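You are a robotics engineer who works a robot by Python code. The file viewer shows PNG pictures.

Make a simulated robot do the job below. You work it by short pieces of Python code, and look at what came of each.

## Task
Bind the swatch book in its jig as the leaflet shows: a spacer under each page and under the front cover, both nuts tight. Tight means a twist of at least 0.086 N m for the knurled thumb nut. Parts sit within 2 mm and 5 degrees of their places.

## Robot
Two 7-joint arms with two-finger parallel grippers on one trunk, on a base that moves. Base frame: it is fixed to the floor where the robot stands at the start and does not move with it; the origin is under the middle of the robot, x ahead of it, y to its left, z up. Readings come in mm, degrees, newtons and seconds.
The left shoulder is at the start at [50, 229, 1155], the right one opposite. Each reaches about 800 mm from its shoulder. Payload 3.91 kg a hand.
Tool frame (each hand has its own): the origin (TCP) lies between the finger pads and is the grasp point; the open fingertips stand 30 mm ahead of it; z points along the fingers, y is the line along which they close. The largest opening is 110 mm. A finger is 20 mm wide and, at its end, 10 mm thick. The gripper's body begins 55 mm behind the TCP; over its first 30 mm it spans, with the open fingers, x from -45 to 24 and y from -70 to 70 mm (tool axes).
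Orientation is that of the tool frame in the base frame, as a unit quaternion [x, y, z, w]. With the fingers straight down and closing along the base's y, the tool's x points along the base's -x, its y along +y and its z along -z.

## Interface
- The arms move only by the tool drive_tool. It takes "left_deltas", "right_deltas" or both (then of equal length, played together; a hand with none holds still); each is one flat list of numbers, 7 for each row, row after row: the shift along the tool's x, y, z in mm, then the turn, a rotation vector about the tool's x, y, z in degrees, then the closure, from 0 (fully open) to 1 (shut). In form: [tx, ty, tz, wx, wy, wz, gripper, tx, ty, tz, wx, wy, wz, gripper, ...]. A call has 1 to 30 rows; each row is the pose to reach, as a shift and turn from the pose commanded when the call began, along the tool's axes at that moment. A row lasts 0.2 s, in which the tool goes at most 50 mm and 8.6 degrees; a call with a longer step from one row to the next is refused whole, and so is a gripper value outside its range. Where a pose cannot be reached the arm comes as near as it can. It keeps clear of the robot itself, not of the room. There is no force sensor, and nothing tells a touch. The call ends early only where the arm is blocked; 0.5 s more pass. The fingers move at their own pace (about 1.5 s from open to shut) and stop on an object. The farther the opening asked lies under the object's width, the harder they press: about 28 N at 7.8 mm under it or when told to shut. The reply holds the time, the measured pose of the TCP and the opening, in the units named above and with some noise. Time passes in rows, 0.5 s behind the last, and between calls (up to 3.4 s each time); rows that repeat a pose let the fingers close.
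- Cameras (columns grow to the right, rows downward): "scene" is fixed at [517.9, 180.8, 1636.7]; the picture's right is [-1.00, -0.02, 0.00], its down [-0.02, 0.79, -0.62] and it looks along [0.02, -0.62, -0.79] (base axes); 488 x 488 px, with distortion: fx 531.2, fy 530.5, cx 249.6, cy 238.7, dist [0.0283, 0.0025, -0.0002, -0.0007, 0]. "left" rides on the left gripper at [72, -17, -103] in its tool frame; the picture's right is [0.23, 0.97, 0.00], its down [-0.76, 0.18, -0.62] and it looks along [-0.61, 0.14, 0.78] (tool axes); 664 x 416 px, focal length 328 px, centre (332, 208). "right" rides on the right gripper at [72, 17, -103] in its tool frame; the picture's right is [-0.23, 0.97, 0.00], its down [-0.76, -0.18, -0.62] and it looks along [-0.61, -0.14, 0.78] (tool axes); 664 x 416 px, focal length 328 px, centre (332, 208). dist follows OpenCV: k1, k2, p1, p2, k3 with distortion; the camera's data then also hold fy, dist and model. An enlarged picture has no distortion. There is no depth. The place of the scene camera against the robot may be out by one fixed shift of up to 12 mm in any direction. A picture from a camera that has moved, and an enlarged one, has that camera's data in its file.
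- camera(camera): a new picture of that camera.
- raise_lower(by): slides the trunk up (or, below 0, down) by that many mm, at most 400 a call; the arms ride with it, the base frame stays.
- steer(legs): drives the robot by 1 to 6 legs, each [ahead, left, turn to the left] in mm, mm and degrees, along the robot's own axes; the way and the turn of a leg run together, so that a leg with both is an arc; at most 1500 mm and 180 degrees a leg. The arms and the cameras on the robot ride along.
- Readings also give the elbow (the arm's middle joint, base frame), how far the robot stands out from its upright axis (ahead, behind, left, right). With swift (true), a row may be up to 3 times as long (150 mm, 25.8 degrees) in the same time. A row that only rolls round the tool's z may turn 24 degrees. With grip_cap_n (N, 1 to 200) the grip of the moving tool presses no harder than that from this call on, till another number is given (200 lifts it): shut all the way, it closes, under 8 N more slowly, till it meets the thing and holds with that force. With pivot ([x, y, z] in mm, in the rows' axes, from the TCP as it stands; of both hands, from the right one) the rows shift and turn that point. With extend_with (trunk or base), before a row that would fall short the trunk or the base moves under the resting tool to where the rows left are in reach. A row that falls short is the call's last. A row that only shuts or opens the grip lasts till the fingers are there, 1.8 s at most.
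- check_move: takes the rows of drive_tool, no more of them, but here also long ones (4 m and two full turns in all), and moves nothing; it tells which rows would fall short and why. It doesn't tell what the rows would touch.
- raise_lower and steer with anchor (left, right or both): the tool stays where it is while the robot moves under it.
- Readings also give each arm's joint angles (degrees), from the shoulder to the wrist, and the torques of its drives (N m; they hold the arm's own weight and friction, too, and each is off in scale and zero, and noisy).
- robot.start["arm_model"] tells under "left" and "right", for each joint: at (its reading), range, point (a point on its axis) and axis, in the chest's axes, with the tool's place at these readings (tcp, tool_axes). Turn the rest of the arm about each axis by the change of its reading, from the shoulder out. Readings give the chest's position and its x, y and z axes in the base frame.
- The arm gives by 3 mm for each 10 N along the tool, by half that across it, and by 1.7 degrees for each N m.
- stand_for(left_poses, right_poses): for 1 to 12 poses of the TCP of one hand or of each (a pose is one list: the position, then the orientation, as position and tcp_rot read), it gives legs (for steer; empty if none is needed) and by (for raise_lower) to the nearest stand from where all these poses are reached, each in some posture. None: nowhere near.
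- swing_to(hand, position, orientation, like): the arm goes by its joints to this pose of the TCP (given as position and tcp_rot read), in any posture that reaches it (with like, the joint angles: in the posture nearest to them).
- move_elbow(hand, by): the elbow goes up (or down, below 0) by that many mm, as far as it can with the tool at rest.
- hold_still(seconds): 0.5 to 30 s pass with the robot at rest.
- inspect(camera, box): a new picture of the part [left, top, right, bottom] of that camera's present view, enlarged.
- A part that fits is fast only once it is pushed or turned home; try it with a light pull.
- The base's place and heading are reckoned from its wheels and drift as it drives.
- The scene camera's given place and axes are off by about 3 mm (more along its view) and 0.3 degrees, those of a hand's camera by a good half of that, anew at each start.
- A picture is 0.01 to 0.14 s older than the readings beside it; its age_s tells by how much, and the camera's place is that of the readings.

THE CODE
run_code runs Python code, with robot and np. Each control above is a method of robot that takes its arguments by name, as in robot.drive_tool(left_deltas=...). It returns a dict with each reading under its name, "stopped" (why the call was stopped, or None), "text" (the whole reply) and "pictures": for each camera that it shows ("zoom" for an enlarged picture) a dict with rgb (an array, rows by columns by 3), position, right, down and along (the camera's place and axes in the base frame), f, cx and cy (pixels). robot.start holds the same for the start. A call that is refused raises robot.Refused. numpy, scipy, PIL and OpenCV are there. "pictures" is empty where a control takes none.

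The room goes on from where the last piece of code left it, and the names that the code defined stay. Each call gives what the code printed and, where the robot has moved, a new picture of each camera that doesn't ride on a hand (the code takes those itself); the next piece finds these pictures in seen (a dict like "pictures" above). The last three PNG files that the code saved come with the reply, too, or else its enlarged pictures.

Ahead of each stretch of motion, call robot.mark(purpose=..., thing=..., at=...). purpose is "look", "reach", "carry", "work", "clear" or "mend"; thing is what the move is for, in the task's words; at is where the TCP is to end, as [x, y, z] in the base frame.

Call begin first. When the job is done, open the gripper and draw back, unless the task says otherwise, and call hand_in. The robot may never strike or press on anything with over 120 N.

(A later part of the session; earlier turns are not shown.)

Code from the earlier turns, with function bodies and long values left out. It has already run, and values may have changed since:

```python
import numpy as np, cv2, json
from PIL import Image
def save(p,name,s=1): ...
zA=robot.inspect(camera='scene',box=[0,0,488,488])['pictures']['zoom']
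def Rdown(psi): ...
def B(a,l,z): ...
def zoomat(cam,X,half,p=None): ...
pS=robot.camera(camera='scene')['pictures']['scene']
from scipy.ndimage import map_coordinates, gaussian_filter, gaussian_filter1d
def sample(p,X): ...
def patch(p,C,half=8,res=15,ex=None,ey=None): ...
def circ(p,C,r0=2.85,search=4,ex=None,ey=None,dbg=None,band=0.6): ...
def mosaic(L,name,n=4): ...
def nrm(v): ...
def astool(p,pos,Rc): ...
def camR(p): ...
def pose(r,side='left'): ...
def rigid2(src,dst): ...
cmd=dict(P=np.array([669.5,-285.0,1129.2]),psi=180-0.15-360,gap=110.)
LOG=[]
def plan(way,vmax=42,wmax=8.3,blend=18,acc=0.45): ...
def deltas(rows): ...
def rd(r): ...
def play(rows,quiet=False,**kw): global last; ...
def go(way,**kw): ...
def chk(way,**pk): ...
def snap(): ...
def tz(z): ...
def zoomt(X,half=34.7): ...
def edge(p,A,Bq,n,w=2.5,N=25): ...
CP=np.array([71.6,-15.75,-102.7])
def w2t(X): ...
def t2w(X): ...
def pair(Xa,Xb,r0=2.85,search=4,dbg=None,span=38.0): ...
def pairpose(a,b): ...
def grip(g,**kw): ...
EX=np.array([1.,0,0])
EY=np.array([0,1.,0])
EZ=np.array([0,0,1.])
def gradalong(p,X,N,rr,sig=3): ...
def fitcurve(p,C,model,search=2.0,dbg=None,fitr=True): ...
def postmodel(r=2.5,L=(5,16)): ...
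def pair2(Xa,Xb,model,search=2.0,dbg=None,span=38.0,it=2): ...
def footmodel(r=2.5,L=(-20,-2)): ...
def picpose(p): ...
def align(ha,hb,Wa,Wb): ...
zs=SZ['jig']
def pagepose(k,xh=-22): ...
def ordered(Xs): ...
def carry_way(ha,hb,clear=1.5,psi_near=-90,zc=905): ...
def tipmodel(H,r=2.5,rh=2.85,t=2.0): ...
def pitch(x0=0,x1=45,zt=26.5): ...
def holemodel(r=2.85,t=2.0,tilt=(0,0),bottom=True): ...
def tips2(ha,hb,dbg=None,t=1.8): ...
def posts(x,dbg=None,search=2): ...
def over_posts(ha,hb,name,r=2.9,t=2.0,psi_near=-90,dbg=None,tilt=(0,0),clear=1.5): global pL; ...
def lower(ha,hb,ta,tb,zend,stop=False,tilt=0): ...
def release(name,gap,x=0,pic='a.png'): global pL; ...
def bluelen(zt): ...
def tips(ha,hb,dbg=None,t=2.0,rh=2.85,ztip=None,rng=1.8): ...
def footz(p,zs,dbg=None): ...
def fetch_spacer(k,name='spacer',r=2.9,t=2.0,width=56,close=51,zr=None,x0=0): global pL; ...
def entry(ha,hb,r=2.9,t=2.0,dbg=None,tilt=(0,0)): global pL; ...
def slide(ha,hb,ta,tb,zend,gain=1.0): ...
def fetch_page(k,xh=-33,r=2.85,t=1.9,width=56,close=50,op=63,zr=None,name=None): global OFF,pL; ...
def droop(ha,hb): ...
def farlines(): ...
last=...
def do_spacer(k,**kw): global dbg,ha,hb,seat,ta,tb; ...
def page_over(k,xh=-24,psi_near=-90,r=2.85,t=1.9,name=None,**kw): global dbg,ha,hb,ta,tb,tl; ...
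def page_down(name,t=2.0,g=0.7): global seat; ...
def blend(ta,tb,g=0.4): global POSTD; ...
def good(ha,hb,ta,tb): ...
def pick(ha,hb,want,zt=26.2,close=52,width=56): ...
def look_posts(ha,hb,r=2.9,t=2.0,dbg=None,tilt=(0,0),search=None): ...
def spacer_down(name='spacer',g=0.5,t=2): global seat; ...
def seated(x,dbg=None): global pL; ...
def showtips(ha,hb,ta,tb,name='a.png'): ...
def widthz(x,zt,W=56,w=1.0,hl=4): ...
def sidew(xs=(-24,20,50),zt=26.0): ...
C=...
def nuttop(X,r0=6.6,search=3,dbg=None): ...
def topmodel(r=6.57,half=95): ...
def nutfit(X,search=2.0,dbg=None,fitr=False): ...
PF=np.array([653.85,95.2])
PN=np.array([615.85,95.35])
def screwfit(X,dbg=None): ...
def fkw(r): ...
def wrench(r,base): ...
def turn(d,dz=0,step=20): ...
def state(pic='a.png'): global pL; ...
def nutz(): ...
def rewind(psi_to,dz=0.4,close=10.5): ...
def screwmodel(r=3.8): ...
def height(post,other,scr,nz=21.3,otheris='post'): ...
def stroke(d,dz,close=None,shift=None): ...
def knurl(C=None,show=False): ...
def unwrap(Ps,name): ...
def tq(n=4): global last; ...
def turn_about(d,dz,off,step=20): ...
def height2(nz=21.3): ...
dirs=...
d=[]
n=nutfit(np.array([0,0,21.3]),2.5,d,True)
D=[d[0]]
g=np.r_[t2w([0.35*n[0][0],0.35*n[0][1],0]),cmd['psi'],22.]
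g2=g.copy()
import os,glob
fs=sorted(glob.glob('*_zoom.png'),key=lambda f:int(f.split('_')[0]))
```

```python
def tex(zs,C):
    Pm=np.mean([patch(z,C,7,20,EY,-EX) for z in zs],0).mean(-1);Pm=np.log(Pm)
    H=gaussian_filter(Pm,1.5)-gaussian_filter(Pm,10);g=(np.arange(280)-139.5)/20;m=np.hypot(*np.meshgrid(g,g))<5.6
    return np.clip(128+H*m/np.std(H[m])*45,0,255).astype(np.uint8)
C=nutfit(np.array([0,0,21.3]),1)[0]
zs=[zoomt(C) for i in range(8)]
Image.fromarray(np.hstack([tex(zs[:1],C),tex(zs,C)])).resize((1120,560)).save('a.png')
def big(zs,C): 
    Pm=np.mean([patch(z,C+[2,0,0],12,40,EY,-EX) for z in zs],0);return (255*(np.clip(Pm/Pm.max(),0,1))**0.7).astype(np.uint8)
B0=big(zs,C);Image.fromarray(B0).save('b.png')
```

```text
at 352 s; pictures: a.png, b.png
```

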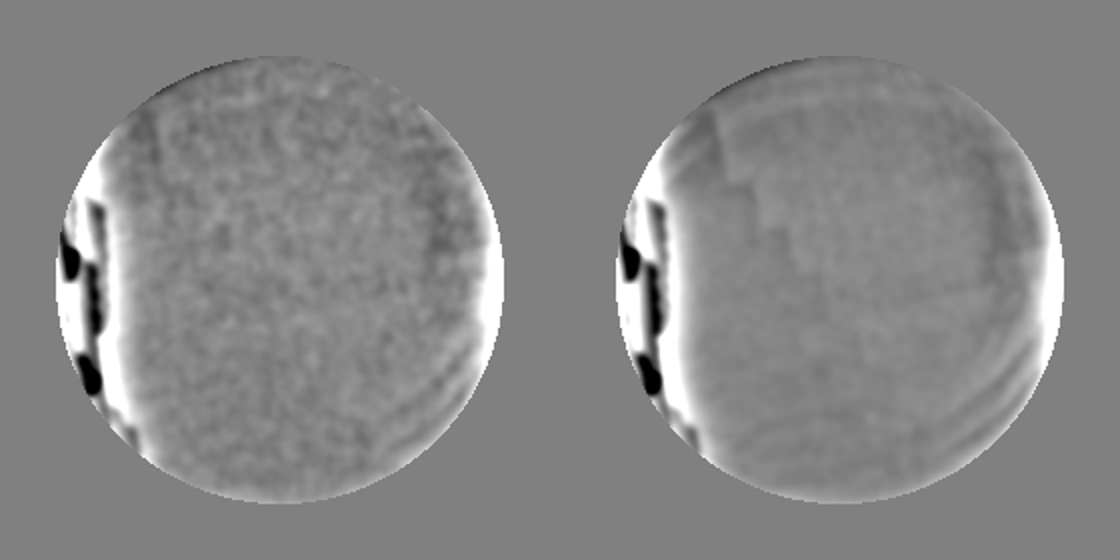

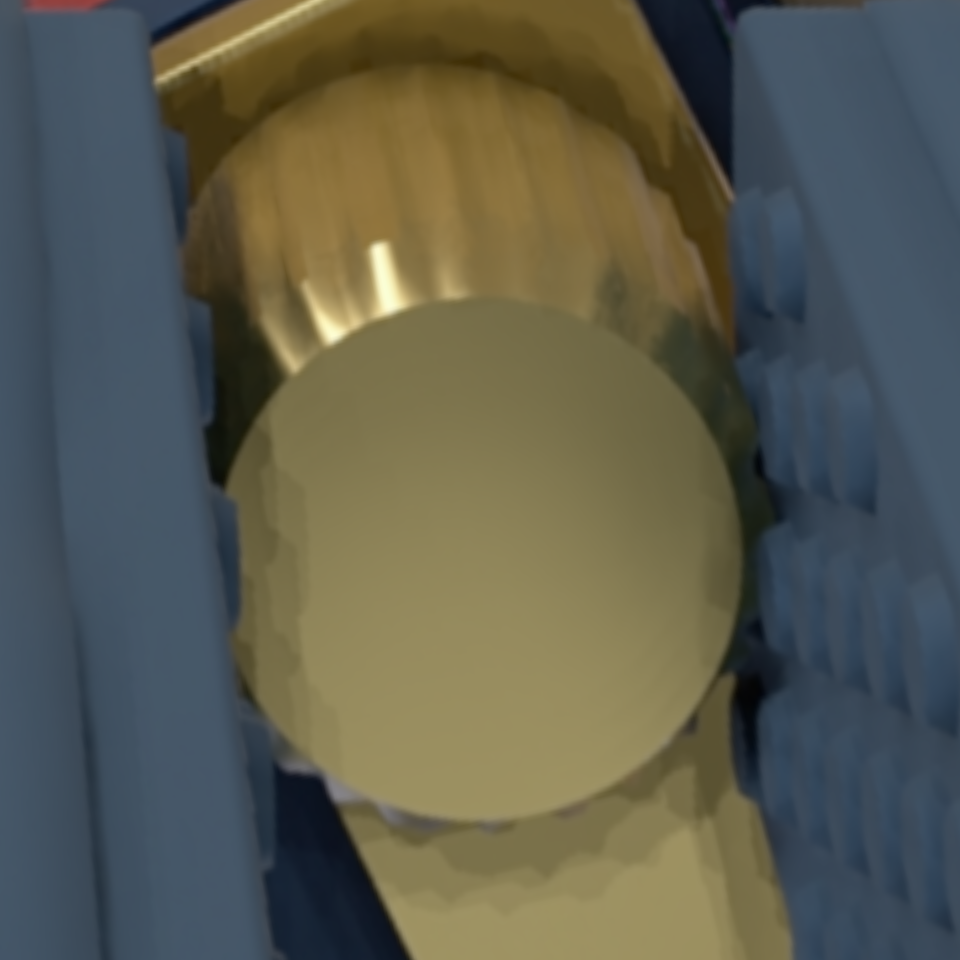

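```python
g=np.r_[cmd['P'],cmd['psi']-4.0,7.0]
txt=robot.check_move(left_deltas=deltas([g]))['text'];print(txt);assert 'every row' in txt
play([g]);D=[D[-1],state()];unwrap(D,'c.png')
C1=nutfit(np.array([0,0,21.3]),1)[0];zs1=[zoomt(C1) for i in range(6)];B1=big(zs1,C1)
def ring(zs,C):
    a=np.radians(np.linspace(-180,180,1440));r=np.linspace(6.3,8.0,60)
    X=C+r[:,None,None]*np.stack([-np.cos(a),np.sin(a),0*a],-1)[None]+np.clip(r-6.57,0,1.2)[:,None,None]*EZ
    V=np.log(np.mean([sample(z,X) for z in zs],0)+6);V=V-gaussian_filter1d(V,60,axis=1,mode='wrap')
    return V
V0,V1=ring(zs,C),ring(zs1,C1)
Image.fromarray(np.clip(128+np.vstack([V0,V1])*260,0,255).astype(np.uint8)).resize((1440,300)).save('b.png')
for nm,sl in(('far',slice(560,900)),('near L',slice(30,200)),('near R',slice(1230,1410))):
    sc=[(V0[:,sl]*np.roll(V1,-s,1)[:,sl]).sum() for s in range(-28,29)];print(nm,(np.argmax(sc)-28)/4)
```

```text
every row is in reach
t 352.1 n 1 cmd [615.7   95.81 880.73] -211.0 err [ 2.18  0.25 -0.13] -0.26 tilt [ 0.11 -0.01] gap 14.3 q [9.6, 91.2, -32.4, 128.0, -103.6, 71.4, -171.1] chest [ 318.7  -276.56 1172.3 ] None
  fk err [ 1.87 -0.61  0.44] F [-0.53 -0.55 -0.73] tq [3.82, 10.49, 5.41, 3.09, -0.17, -0.26, -0.02] gap 14.3
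  nut (array([ 0.36, -0.02, 21.3 ]), np.float64(0.03), 0.022, 0.8)
far 4.25
near L 3.0
near R 4.0
at 359 s; pictures: scene, a.png, c.png, b.png
```

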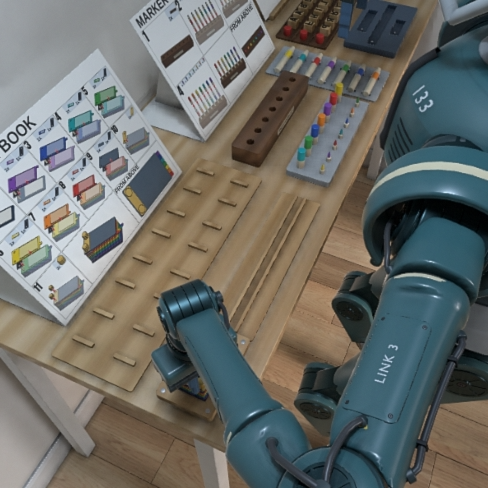

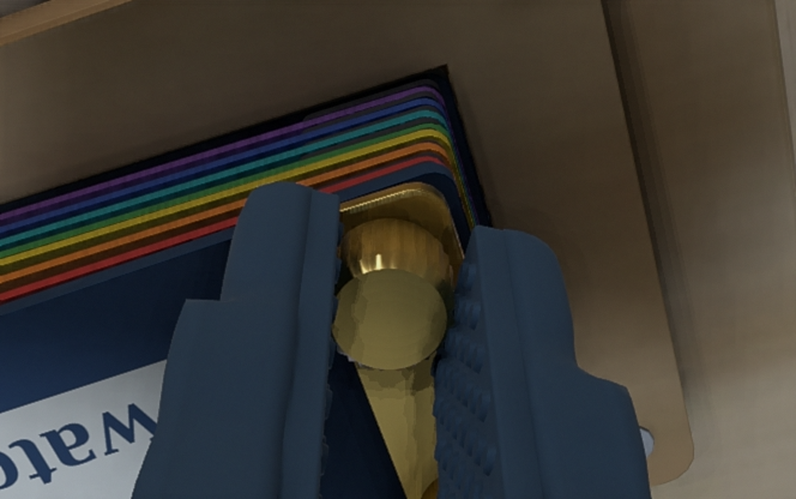

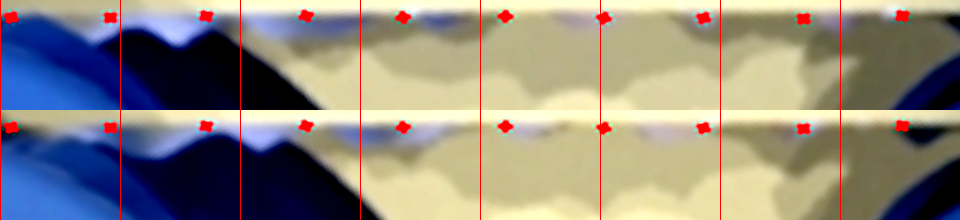

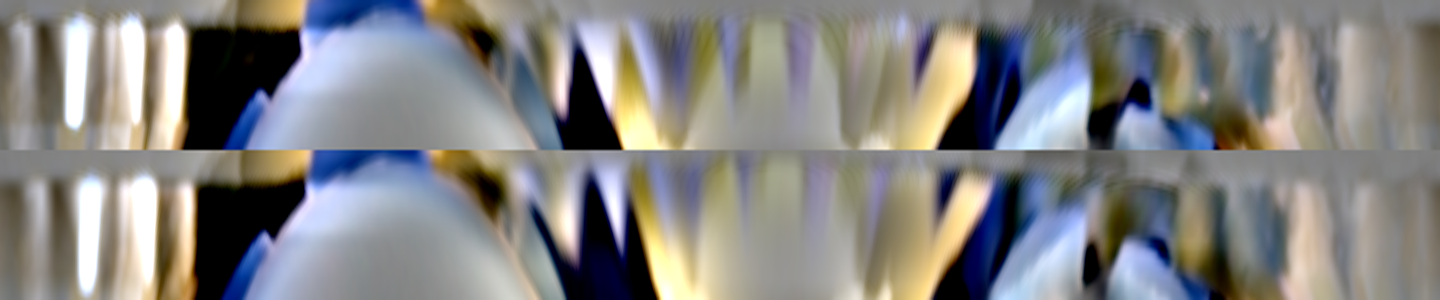

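```python
robot.mark(purpose='reach',thing='first knurled thumb nut',at=list(B(653.5,95.7,881)))
P=cmd['P'].copy();g0=np.r_[P,cmd['psi'],25.];cmd['gap']=25.
rows=plan([(P[0],P[1],897,cmd['psi'],25,14,5),(653.5,95.7,897,-100,25,42,5),(653.5,95.7,881,-100,23,8)],wmax=8.55);cmd['gap']=7.
rows=np.vstack([g0,rows]);print(rows[:, :4].round(0).tolist())
txt=robot.check_move(left_deltas=deltas(rows))['text'];print(txt);assert 'every row' in txt
play(rows)
pL=snap();d=[];n=nutfit(np.array([0,0,21.3]),2.5,d,True);print(n);D=[d[0]];BASE=np.array(last['left_joint torques']);save(zoomt(np.array([5,0,30.]),80),'a.png',1.3)
```

```text
[[616.0, 96.0, 881.0, -211.0], [616.0, 96.0, 891.0, -211.0], [617.0, 96.0, 897.0, -207.0], [620.0, 96.0, 897.0, -199.0], [623.0, 96.0, 897.0, -191.0], [625.0, 96.0, 897.0, -182.0], [628.0, 96.0, 897.0, -174.0], [631.0, 96.0, 897.0, -165.0], [634.0, 96.0, 897.0, -157.0], [637.0, 96.0, 897.0, -148.0], [640.0, 96.0, 897.0, -140.0], [643.0, 96.0, 897.0, -132.0], [646.0, 96.0, 897.0, -123.0], [649.0, 96.0, 897.0, -115.0], [651.0, 96.0, 897.0, -106.0], [653.0, 96.0, 896.0, -101.0], [654.0, 96.0, 888.0, -100.0], [654.0, 96.0, 881.0, -100.0]]
every row is in reach
t 364.6 n 18 cmd [653.5  95.7 881. ] -100.0 err [ 3.24 -2.37  0.4 ] -0.13 tilt [0. 0.] gap 23.6 q [17.3, 80.2, -32.6, 121.1, -105.9, 82.2, -63.5] chest [ 318.7  -276.56 1172.6 ] None
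(array([ 0.65, -0.12, 21.3 ]), np.float64(0.02), 0.009, 0.98)
at 365 s; pictures: scene, a.png
```

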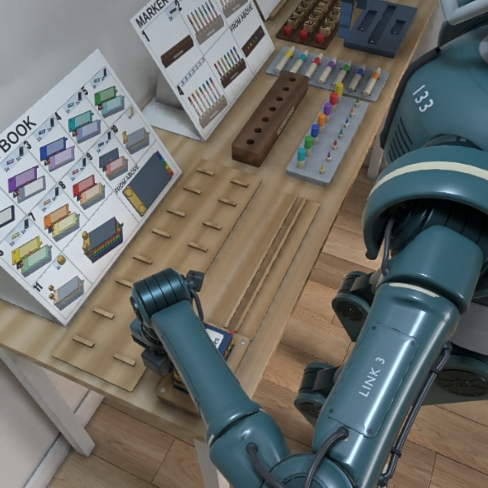

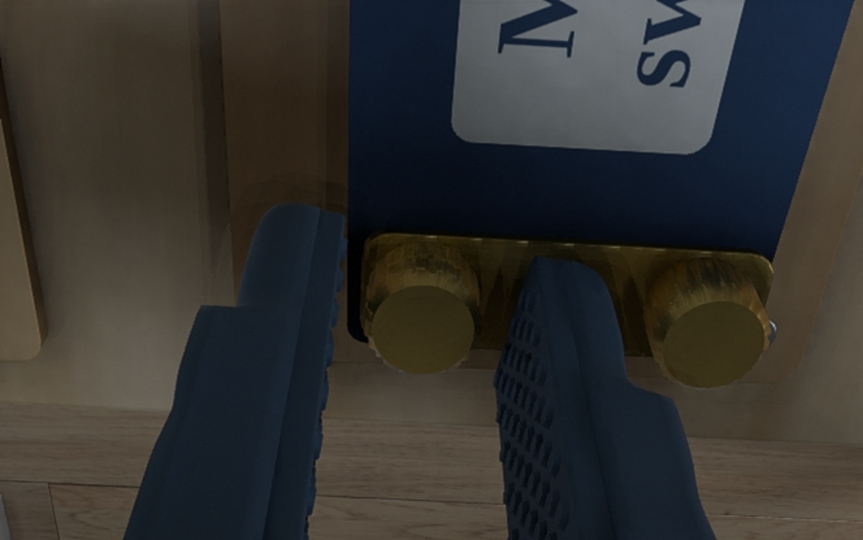

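```python
robot.mark(purpose='work',thing='first knurled thumb nut',at=list(B(*cmd['P'])))
g=np.r_[t2w([0.25,0,0]),cmd['psi'],23.];g2=g.copy();g2[4]=7
play([g,g2]+[g2+[0,0,0,-a,0] for a in(5,13,21,27)]);D.append(state())
stroke(-27,-0.03);D.append(state())
stroke(-25,-0.03);D.append(state())
unwrap(D,'b.png')
```

```text
t 366.4 n 6 cmd [653.46  95.45 881.  ] -127.0 err [ 2.92 -2.28  0.5 ] 0.02 tilt [-0.09 -0.07] gap 14.2 q [18.3, 80.5, -33.7, 121.1, -105.6, 81.9, -90.5] chest [ 318.79 -276.52 1172.6 ] None
  fk err [ 1.9  -1.21  0.44] F [ 0.56 -0.12  0.01] tq [5.28, 9.95, 5.62, 3.4, 0.08, -0.1, -0.02] gap 14.2
  nut (array([ 0.37, -0.02, 21.3 ]), np.float64(-0.0), 0.023, 0.9)
t 370.0 n 3 cmd [653.46  95.45 880.97] -154.0 err [ 3.05 -2.33  0.43] -0.02 tilt [0. 0.] gap 14.2 q [19.2, 80.7, -34.7, 121.1, -105.5, 81.7, -117.3] chest [ 318.79 -276.52 1172.6 ] None
  fk err [ 2.04 -1.12  0.65] F [0.16 0.17 0.24] tq [5.17, 10.88, 5.62, 3.56, 0.07, -0.24, -0.04] gap 14.2
  nut (array([ 0.28,  0.03, 21.3 ]), np.float64(-0.06), 0.037, 0.87)
t 373.5 n 3 cmd [653.46  95.45 880.94] -179.0 err [ 3.05 -2.33  0.56] -0.01 tilt [0. 0.] gap 14.2 q [20.1, 80.8, -35.7, 121.1, -105.4, 81.6, -142.3] chest [ 318.79 -276.52 1172.6 ] None
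  fk err [ 1.88 -1.39  0.61] F [-0.36 -0.81  0.21] tq [5.68, 9.9, 5.7, 3.46, -0.24, -0.16, -0.05] gap 14.2
  nut (array([ 0.2 ,  0.06, 21.3 ]), np.float64(-0.13), 0.029, 0.69)
at 375 s; pictures: scene, a.png, b.png
```

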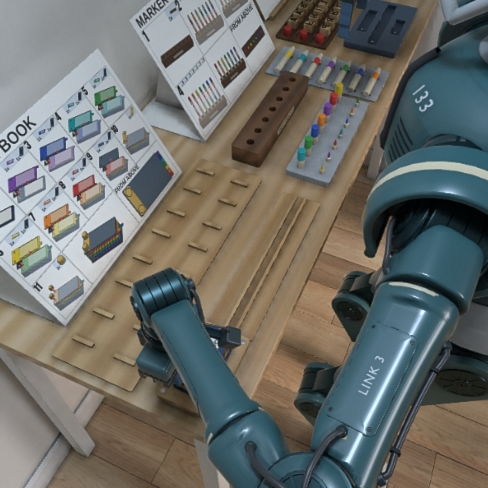

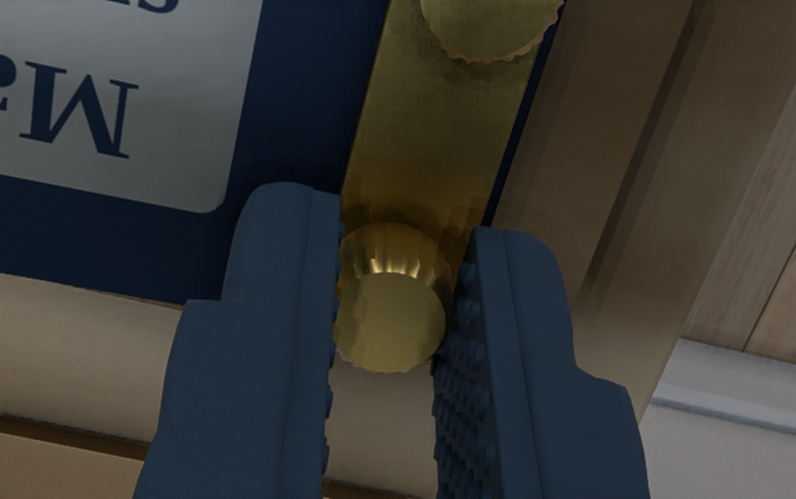

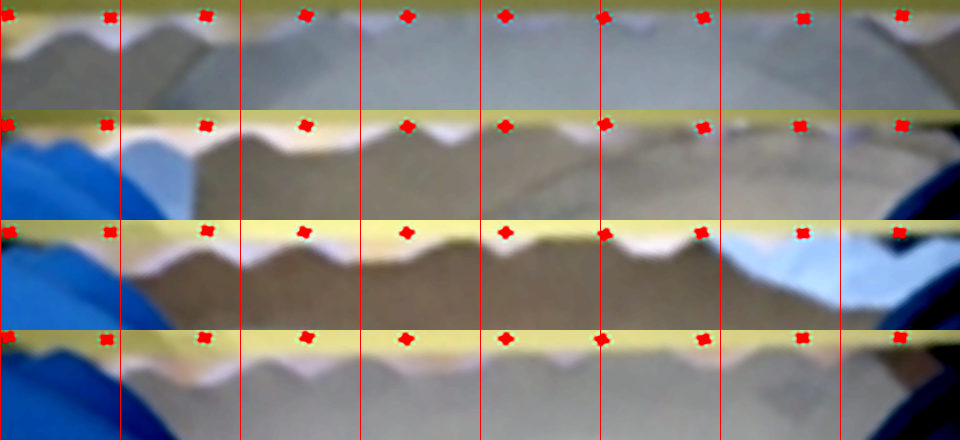

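```python
end=(590,-110,1040)
robot.mark(purpose='clear',thing='swatch book',at=list(B(*end)))
P=cmd['P'].copy();g0=np.r_[P,cmd['psi'],26.];cmd['gap']=26.
rows=plan([(P[0],P[1],925,cmd['psi'],26,25,18),(*end,-90,110,40)],wmax=8.55);cmd['gap']=7.
rows=np.vstack([g0,rows]);txt=robot.check_move(left_deltas=deltas(rows))['text'];print(len(rows),txt);assert 'every row' in txt
play(rows)
pL=snap()
save(zoomat('scene',B(630,55,835),50,pS),'a.png',2)
save(zoomat('scene',B(630,97,840),24,pS),'b.png',2)
save(zoomt(w2t([635,45,835]),50),'c.png',1.5)
```

```text
15 every row is in reach
t 378.6 n 15 cmd [ 590. -110. 1040.] -90.0 err [ 2.47 -1.25  1.8 ] -0.1 tilt [-0.19  0.13] gap 108.0 q [85.1, 50.8, -68.9, 141.4, -78.0, 103.3, 1.6] chest [ 319.19 -277.22 1169.9 ] None
at 379 s; pictures: scene, a.png, b.png, c.png
```

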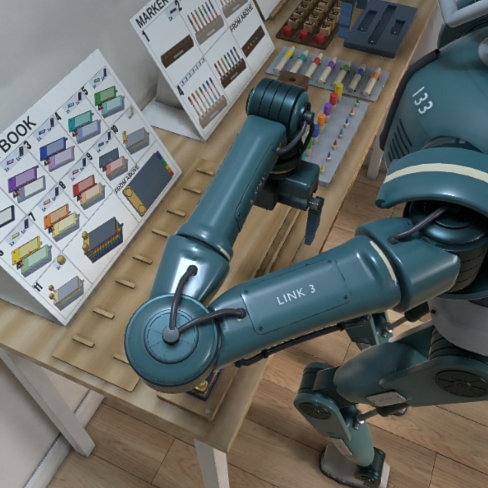

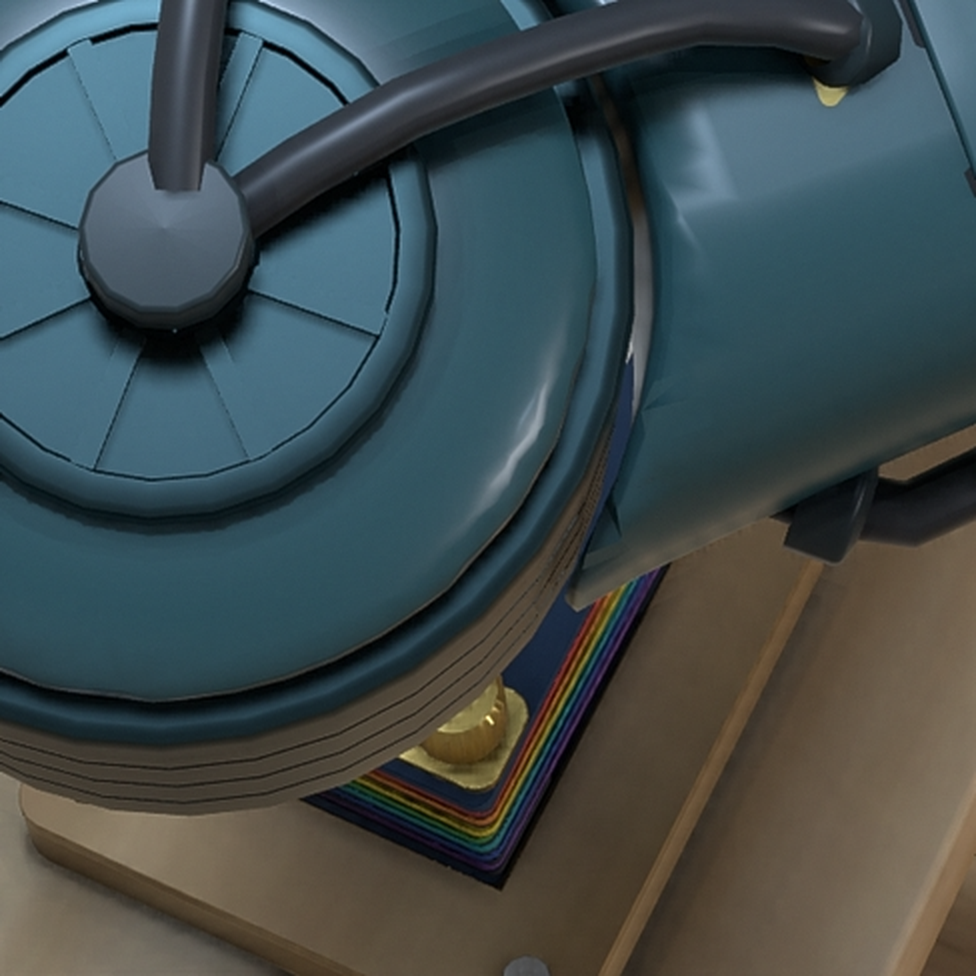

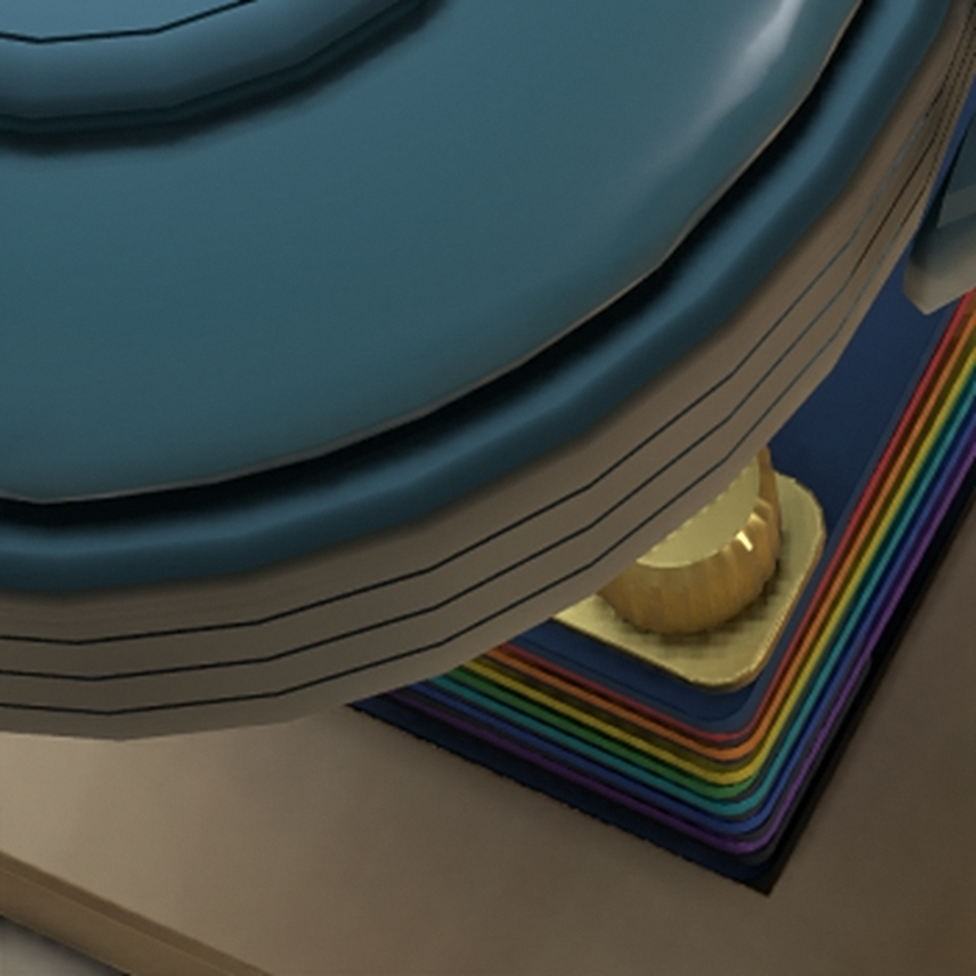

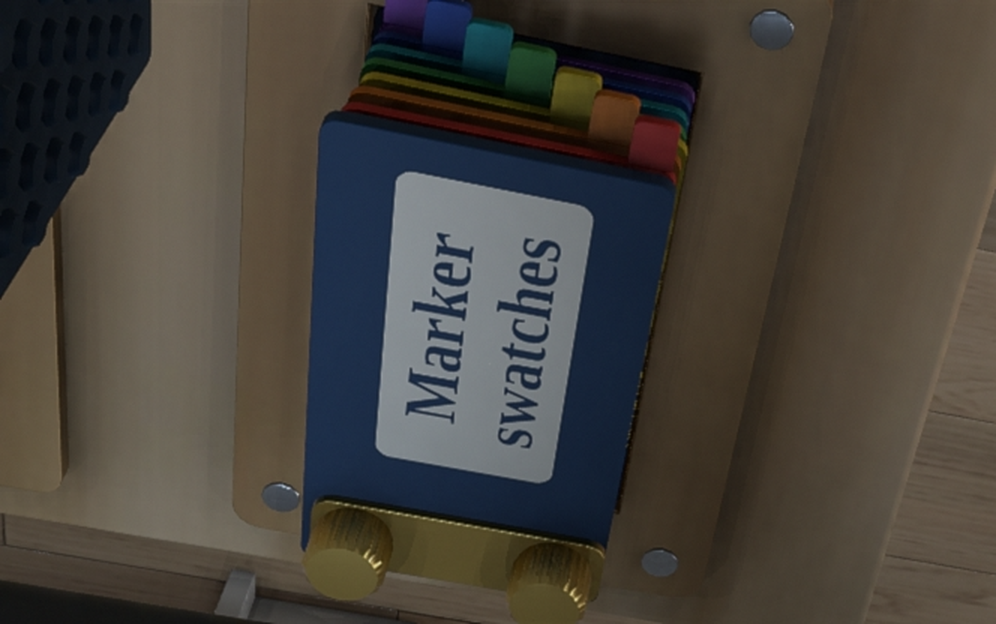

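```python
d=[]
o=[nutfit(w2t([*p,860.0]),3,d,False) for p in(PF,PN)];k=38/np.linalg.norm(o[0][0]-o[1][0]);print([t2w(x[0]) for x in o],[t2w(CP+(x[0]-CP)*k) for x in o])
z=zoomt(w2t([635,0,830]),34.7);save(z,'a.png',1.5)
for i,nm in enumerate('purple blue teal green yellow orange red'.split()):
    a0=634.85+24-8*i;zz=818.0+3.96*i;ys=[]
    for s_ in(4,-4):
        A=w2t([a0+s_,-1.5,zz]);Bq=w2t([a0+s_,-4.5,zz]);s,e=edge(z,A,Bq,EY,w=2.3);ys.append(-s.mean())
    print(nm,np.round(ys,2))
now=robot.inspect(camera='scene',box=[0,0,488,488])['pictures']['zoom']
Image.fromarray(np.hstack([zA['rgb'],now['rgb']])).resize((1464,732)).save('b.png')
r=robot.camera(camera='right');save(r['pictures']['right'],'c.png',1.3)
```

```text
[array([655.13,  92.93, 860.  ]), array([617.48,  93.18, 860.  ])] [array([655.6 ,  95.54, 857.31]), array([617.6 ,  95.8 , 857.31])]
purple [-0.88  0.13]
blue [-0.4   0.41]
teal [-0.03  0.23]
green [-0.08 -0.31]
yellow [-0.52  0.42]
orange [0.34 0.82]
red [0.89 0.11]
at 379 s; pictures: a.png, b.png, c.png
```

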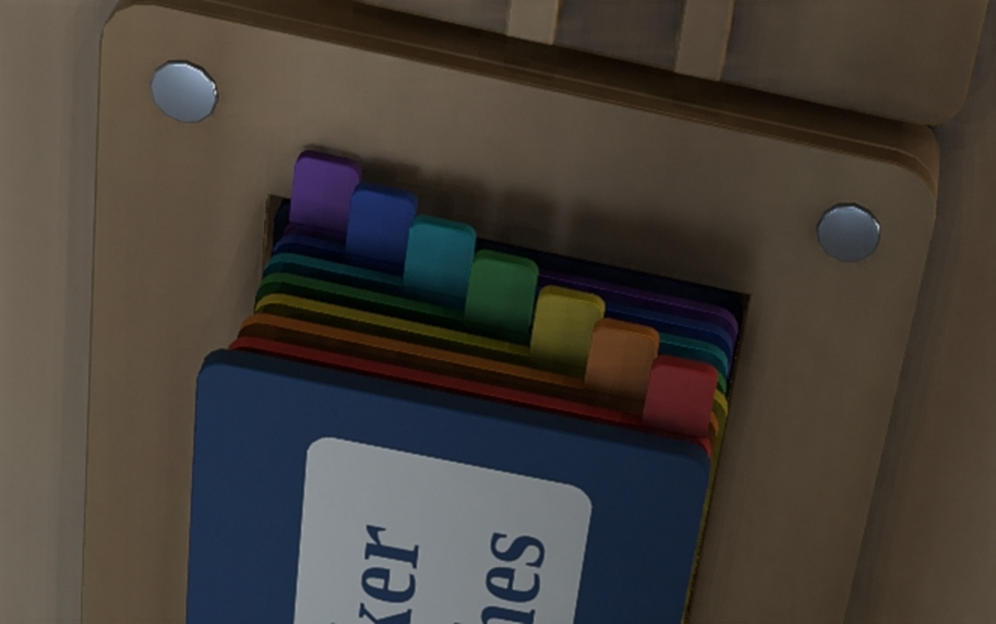

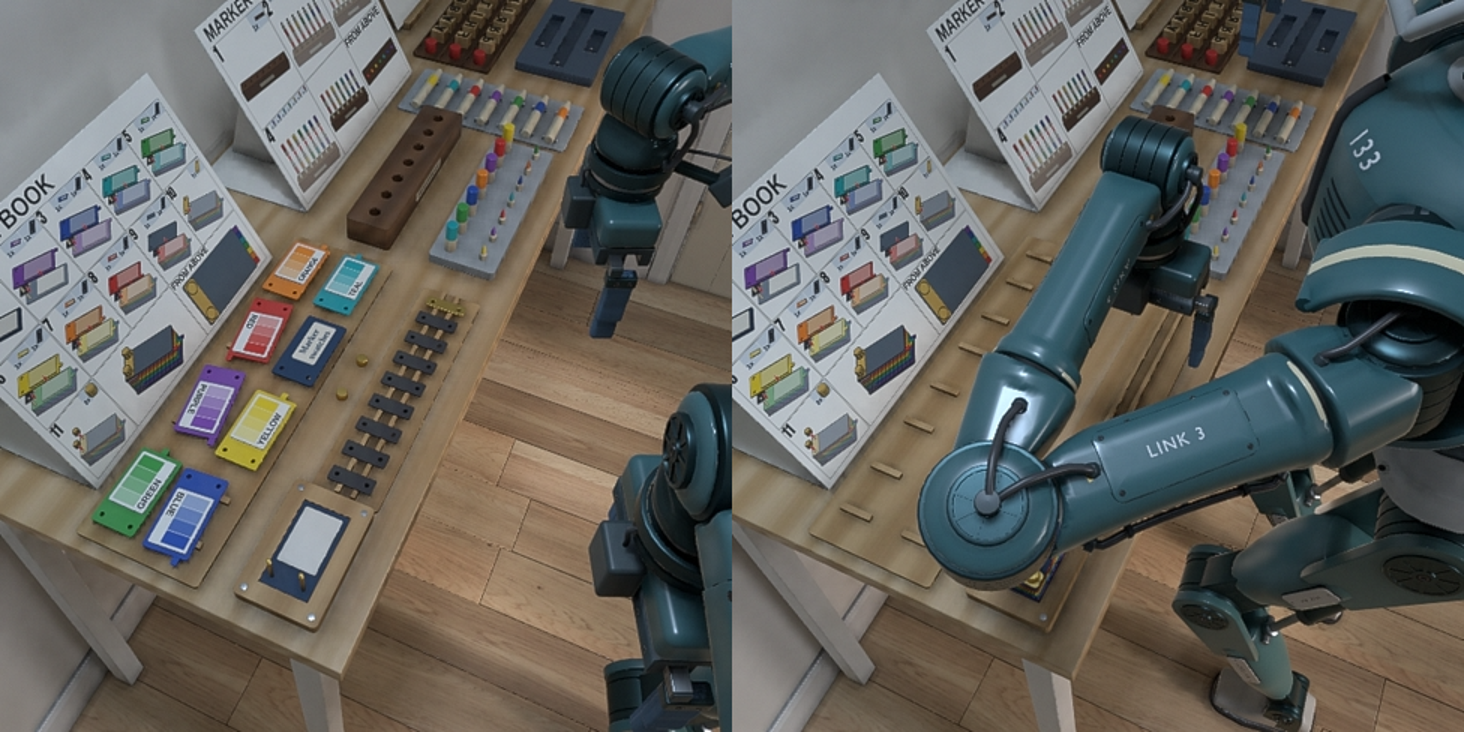

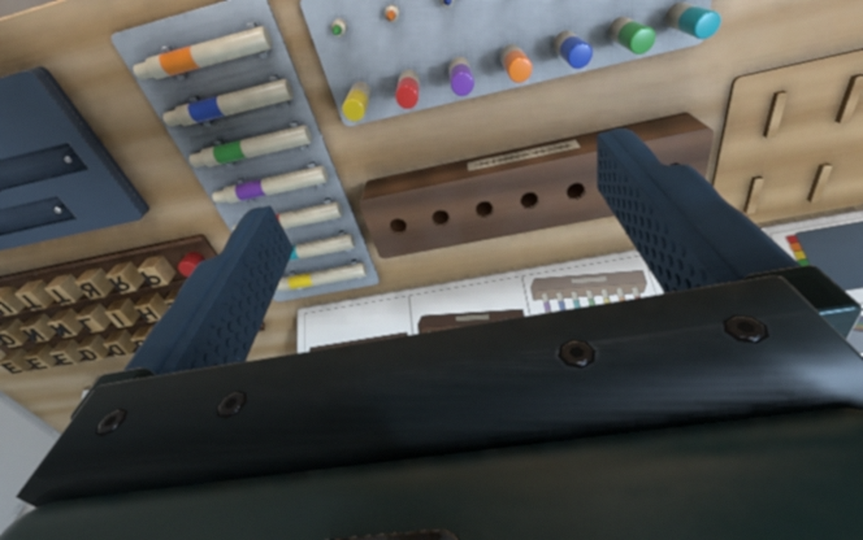

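Request:
hand_in()

```text
Handed in.
```

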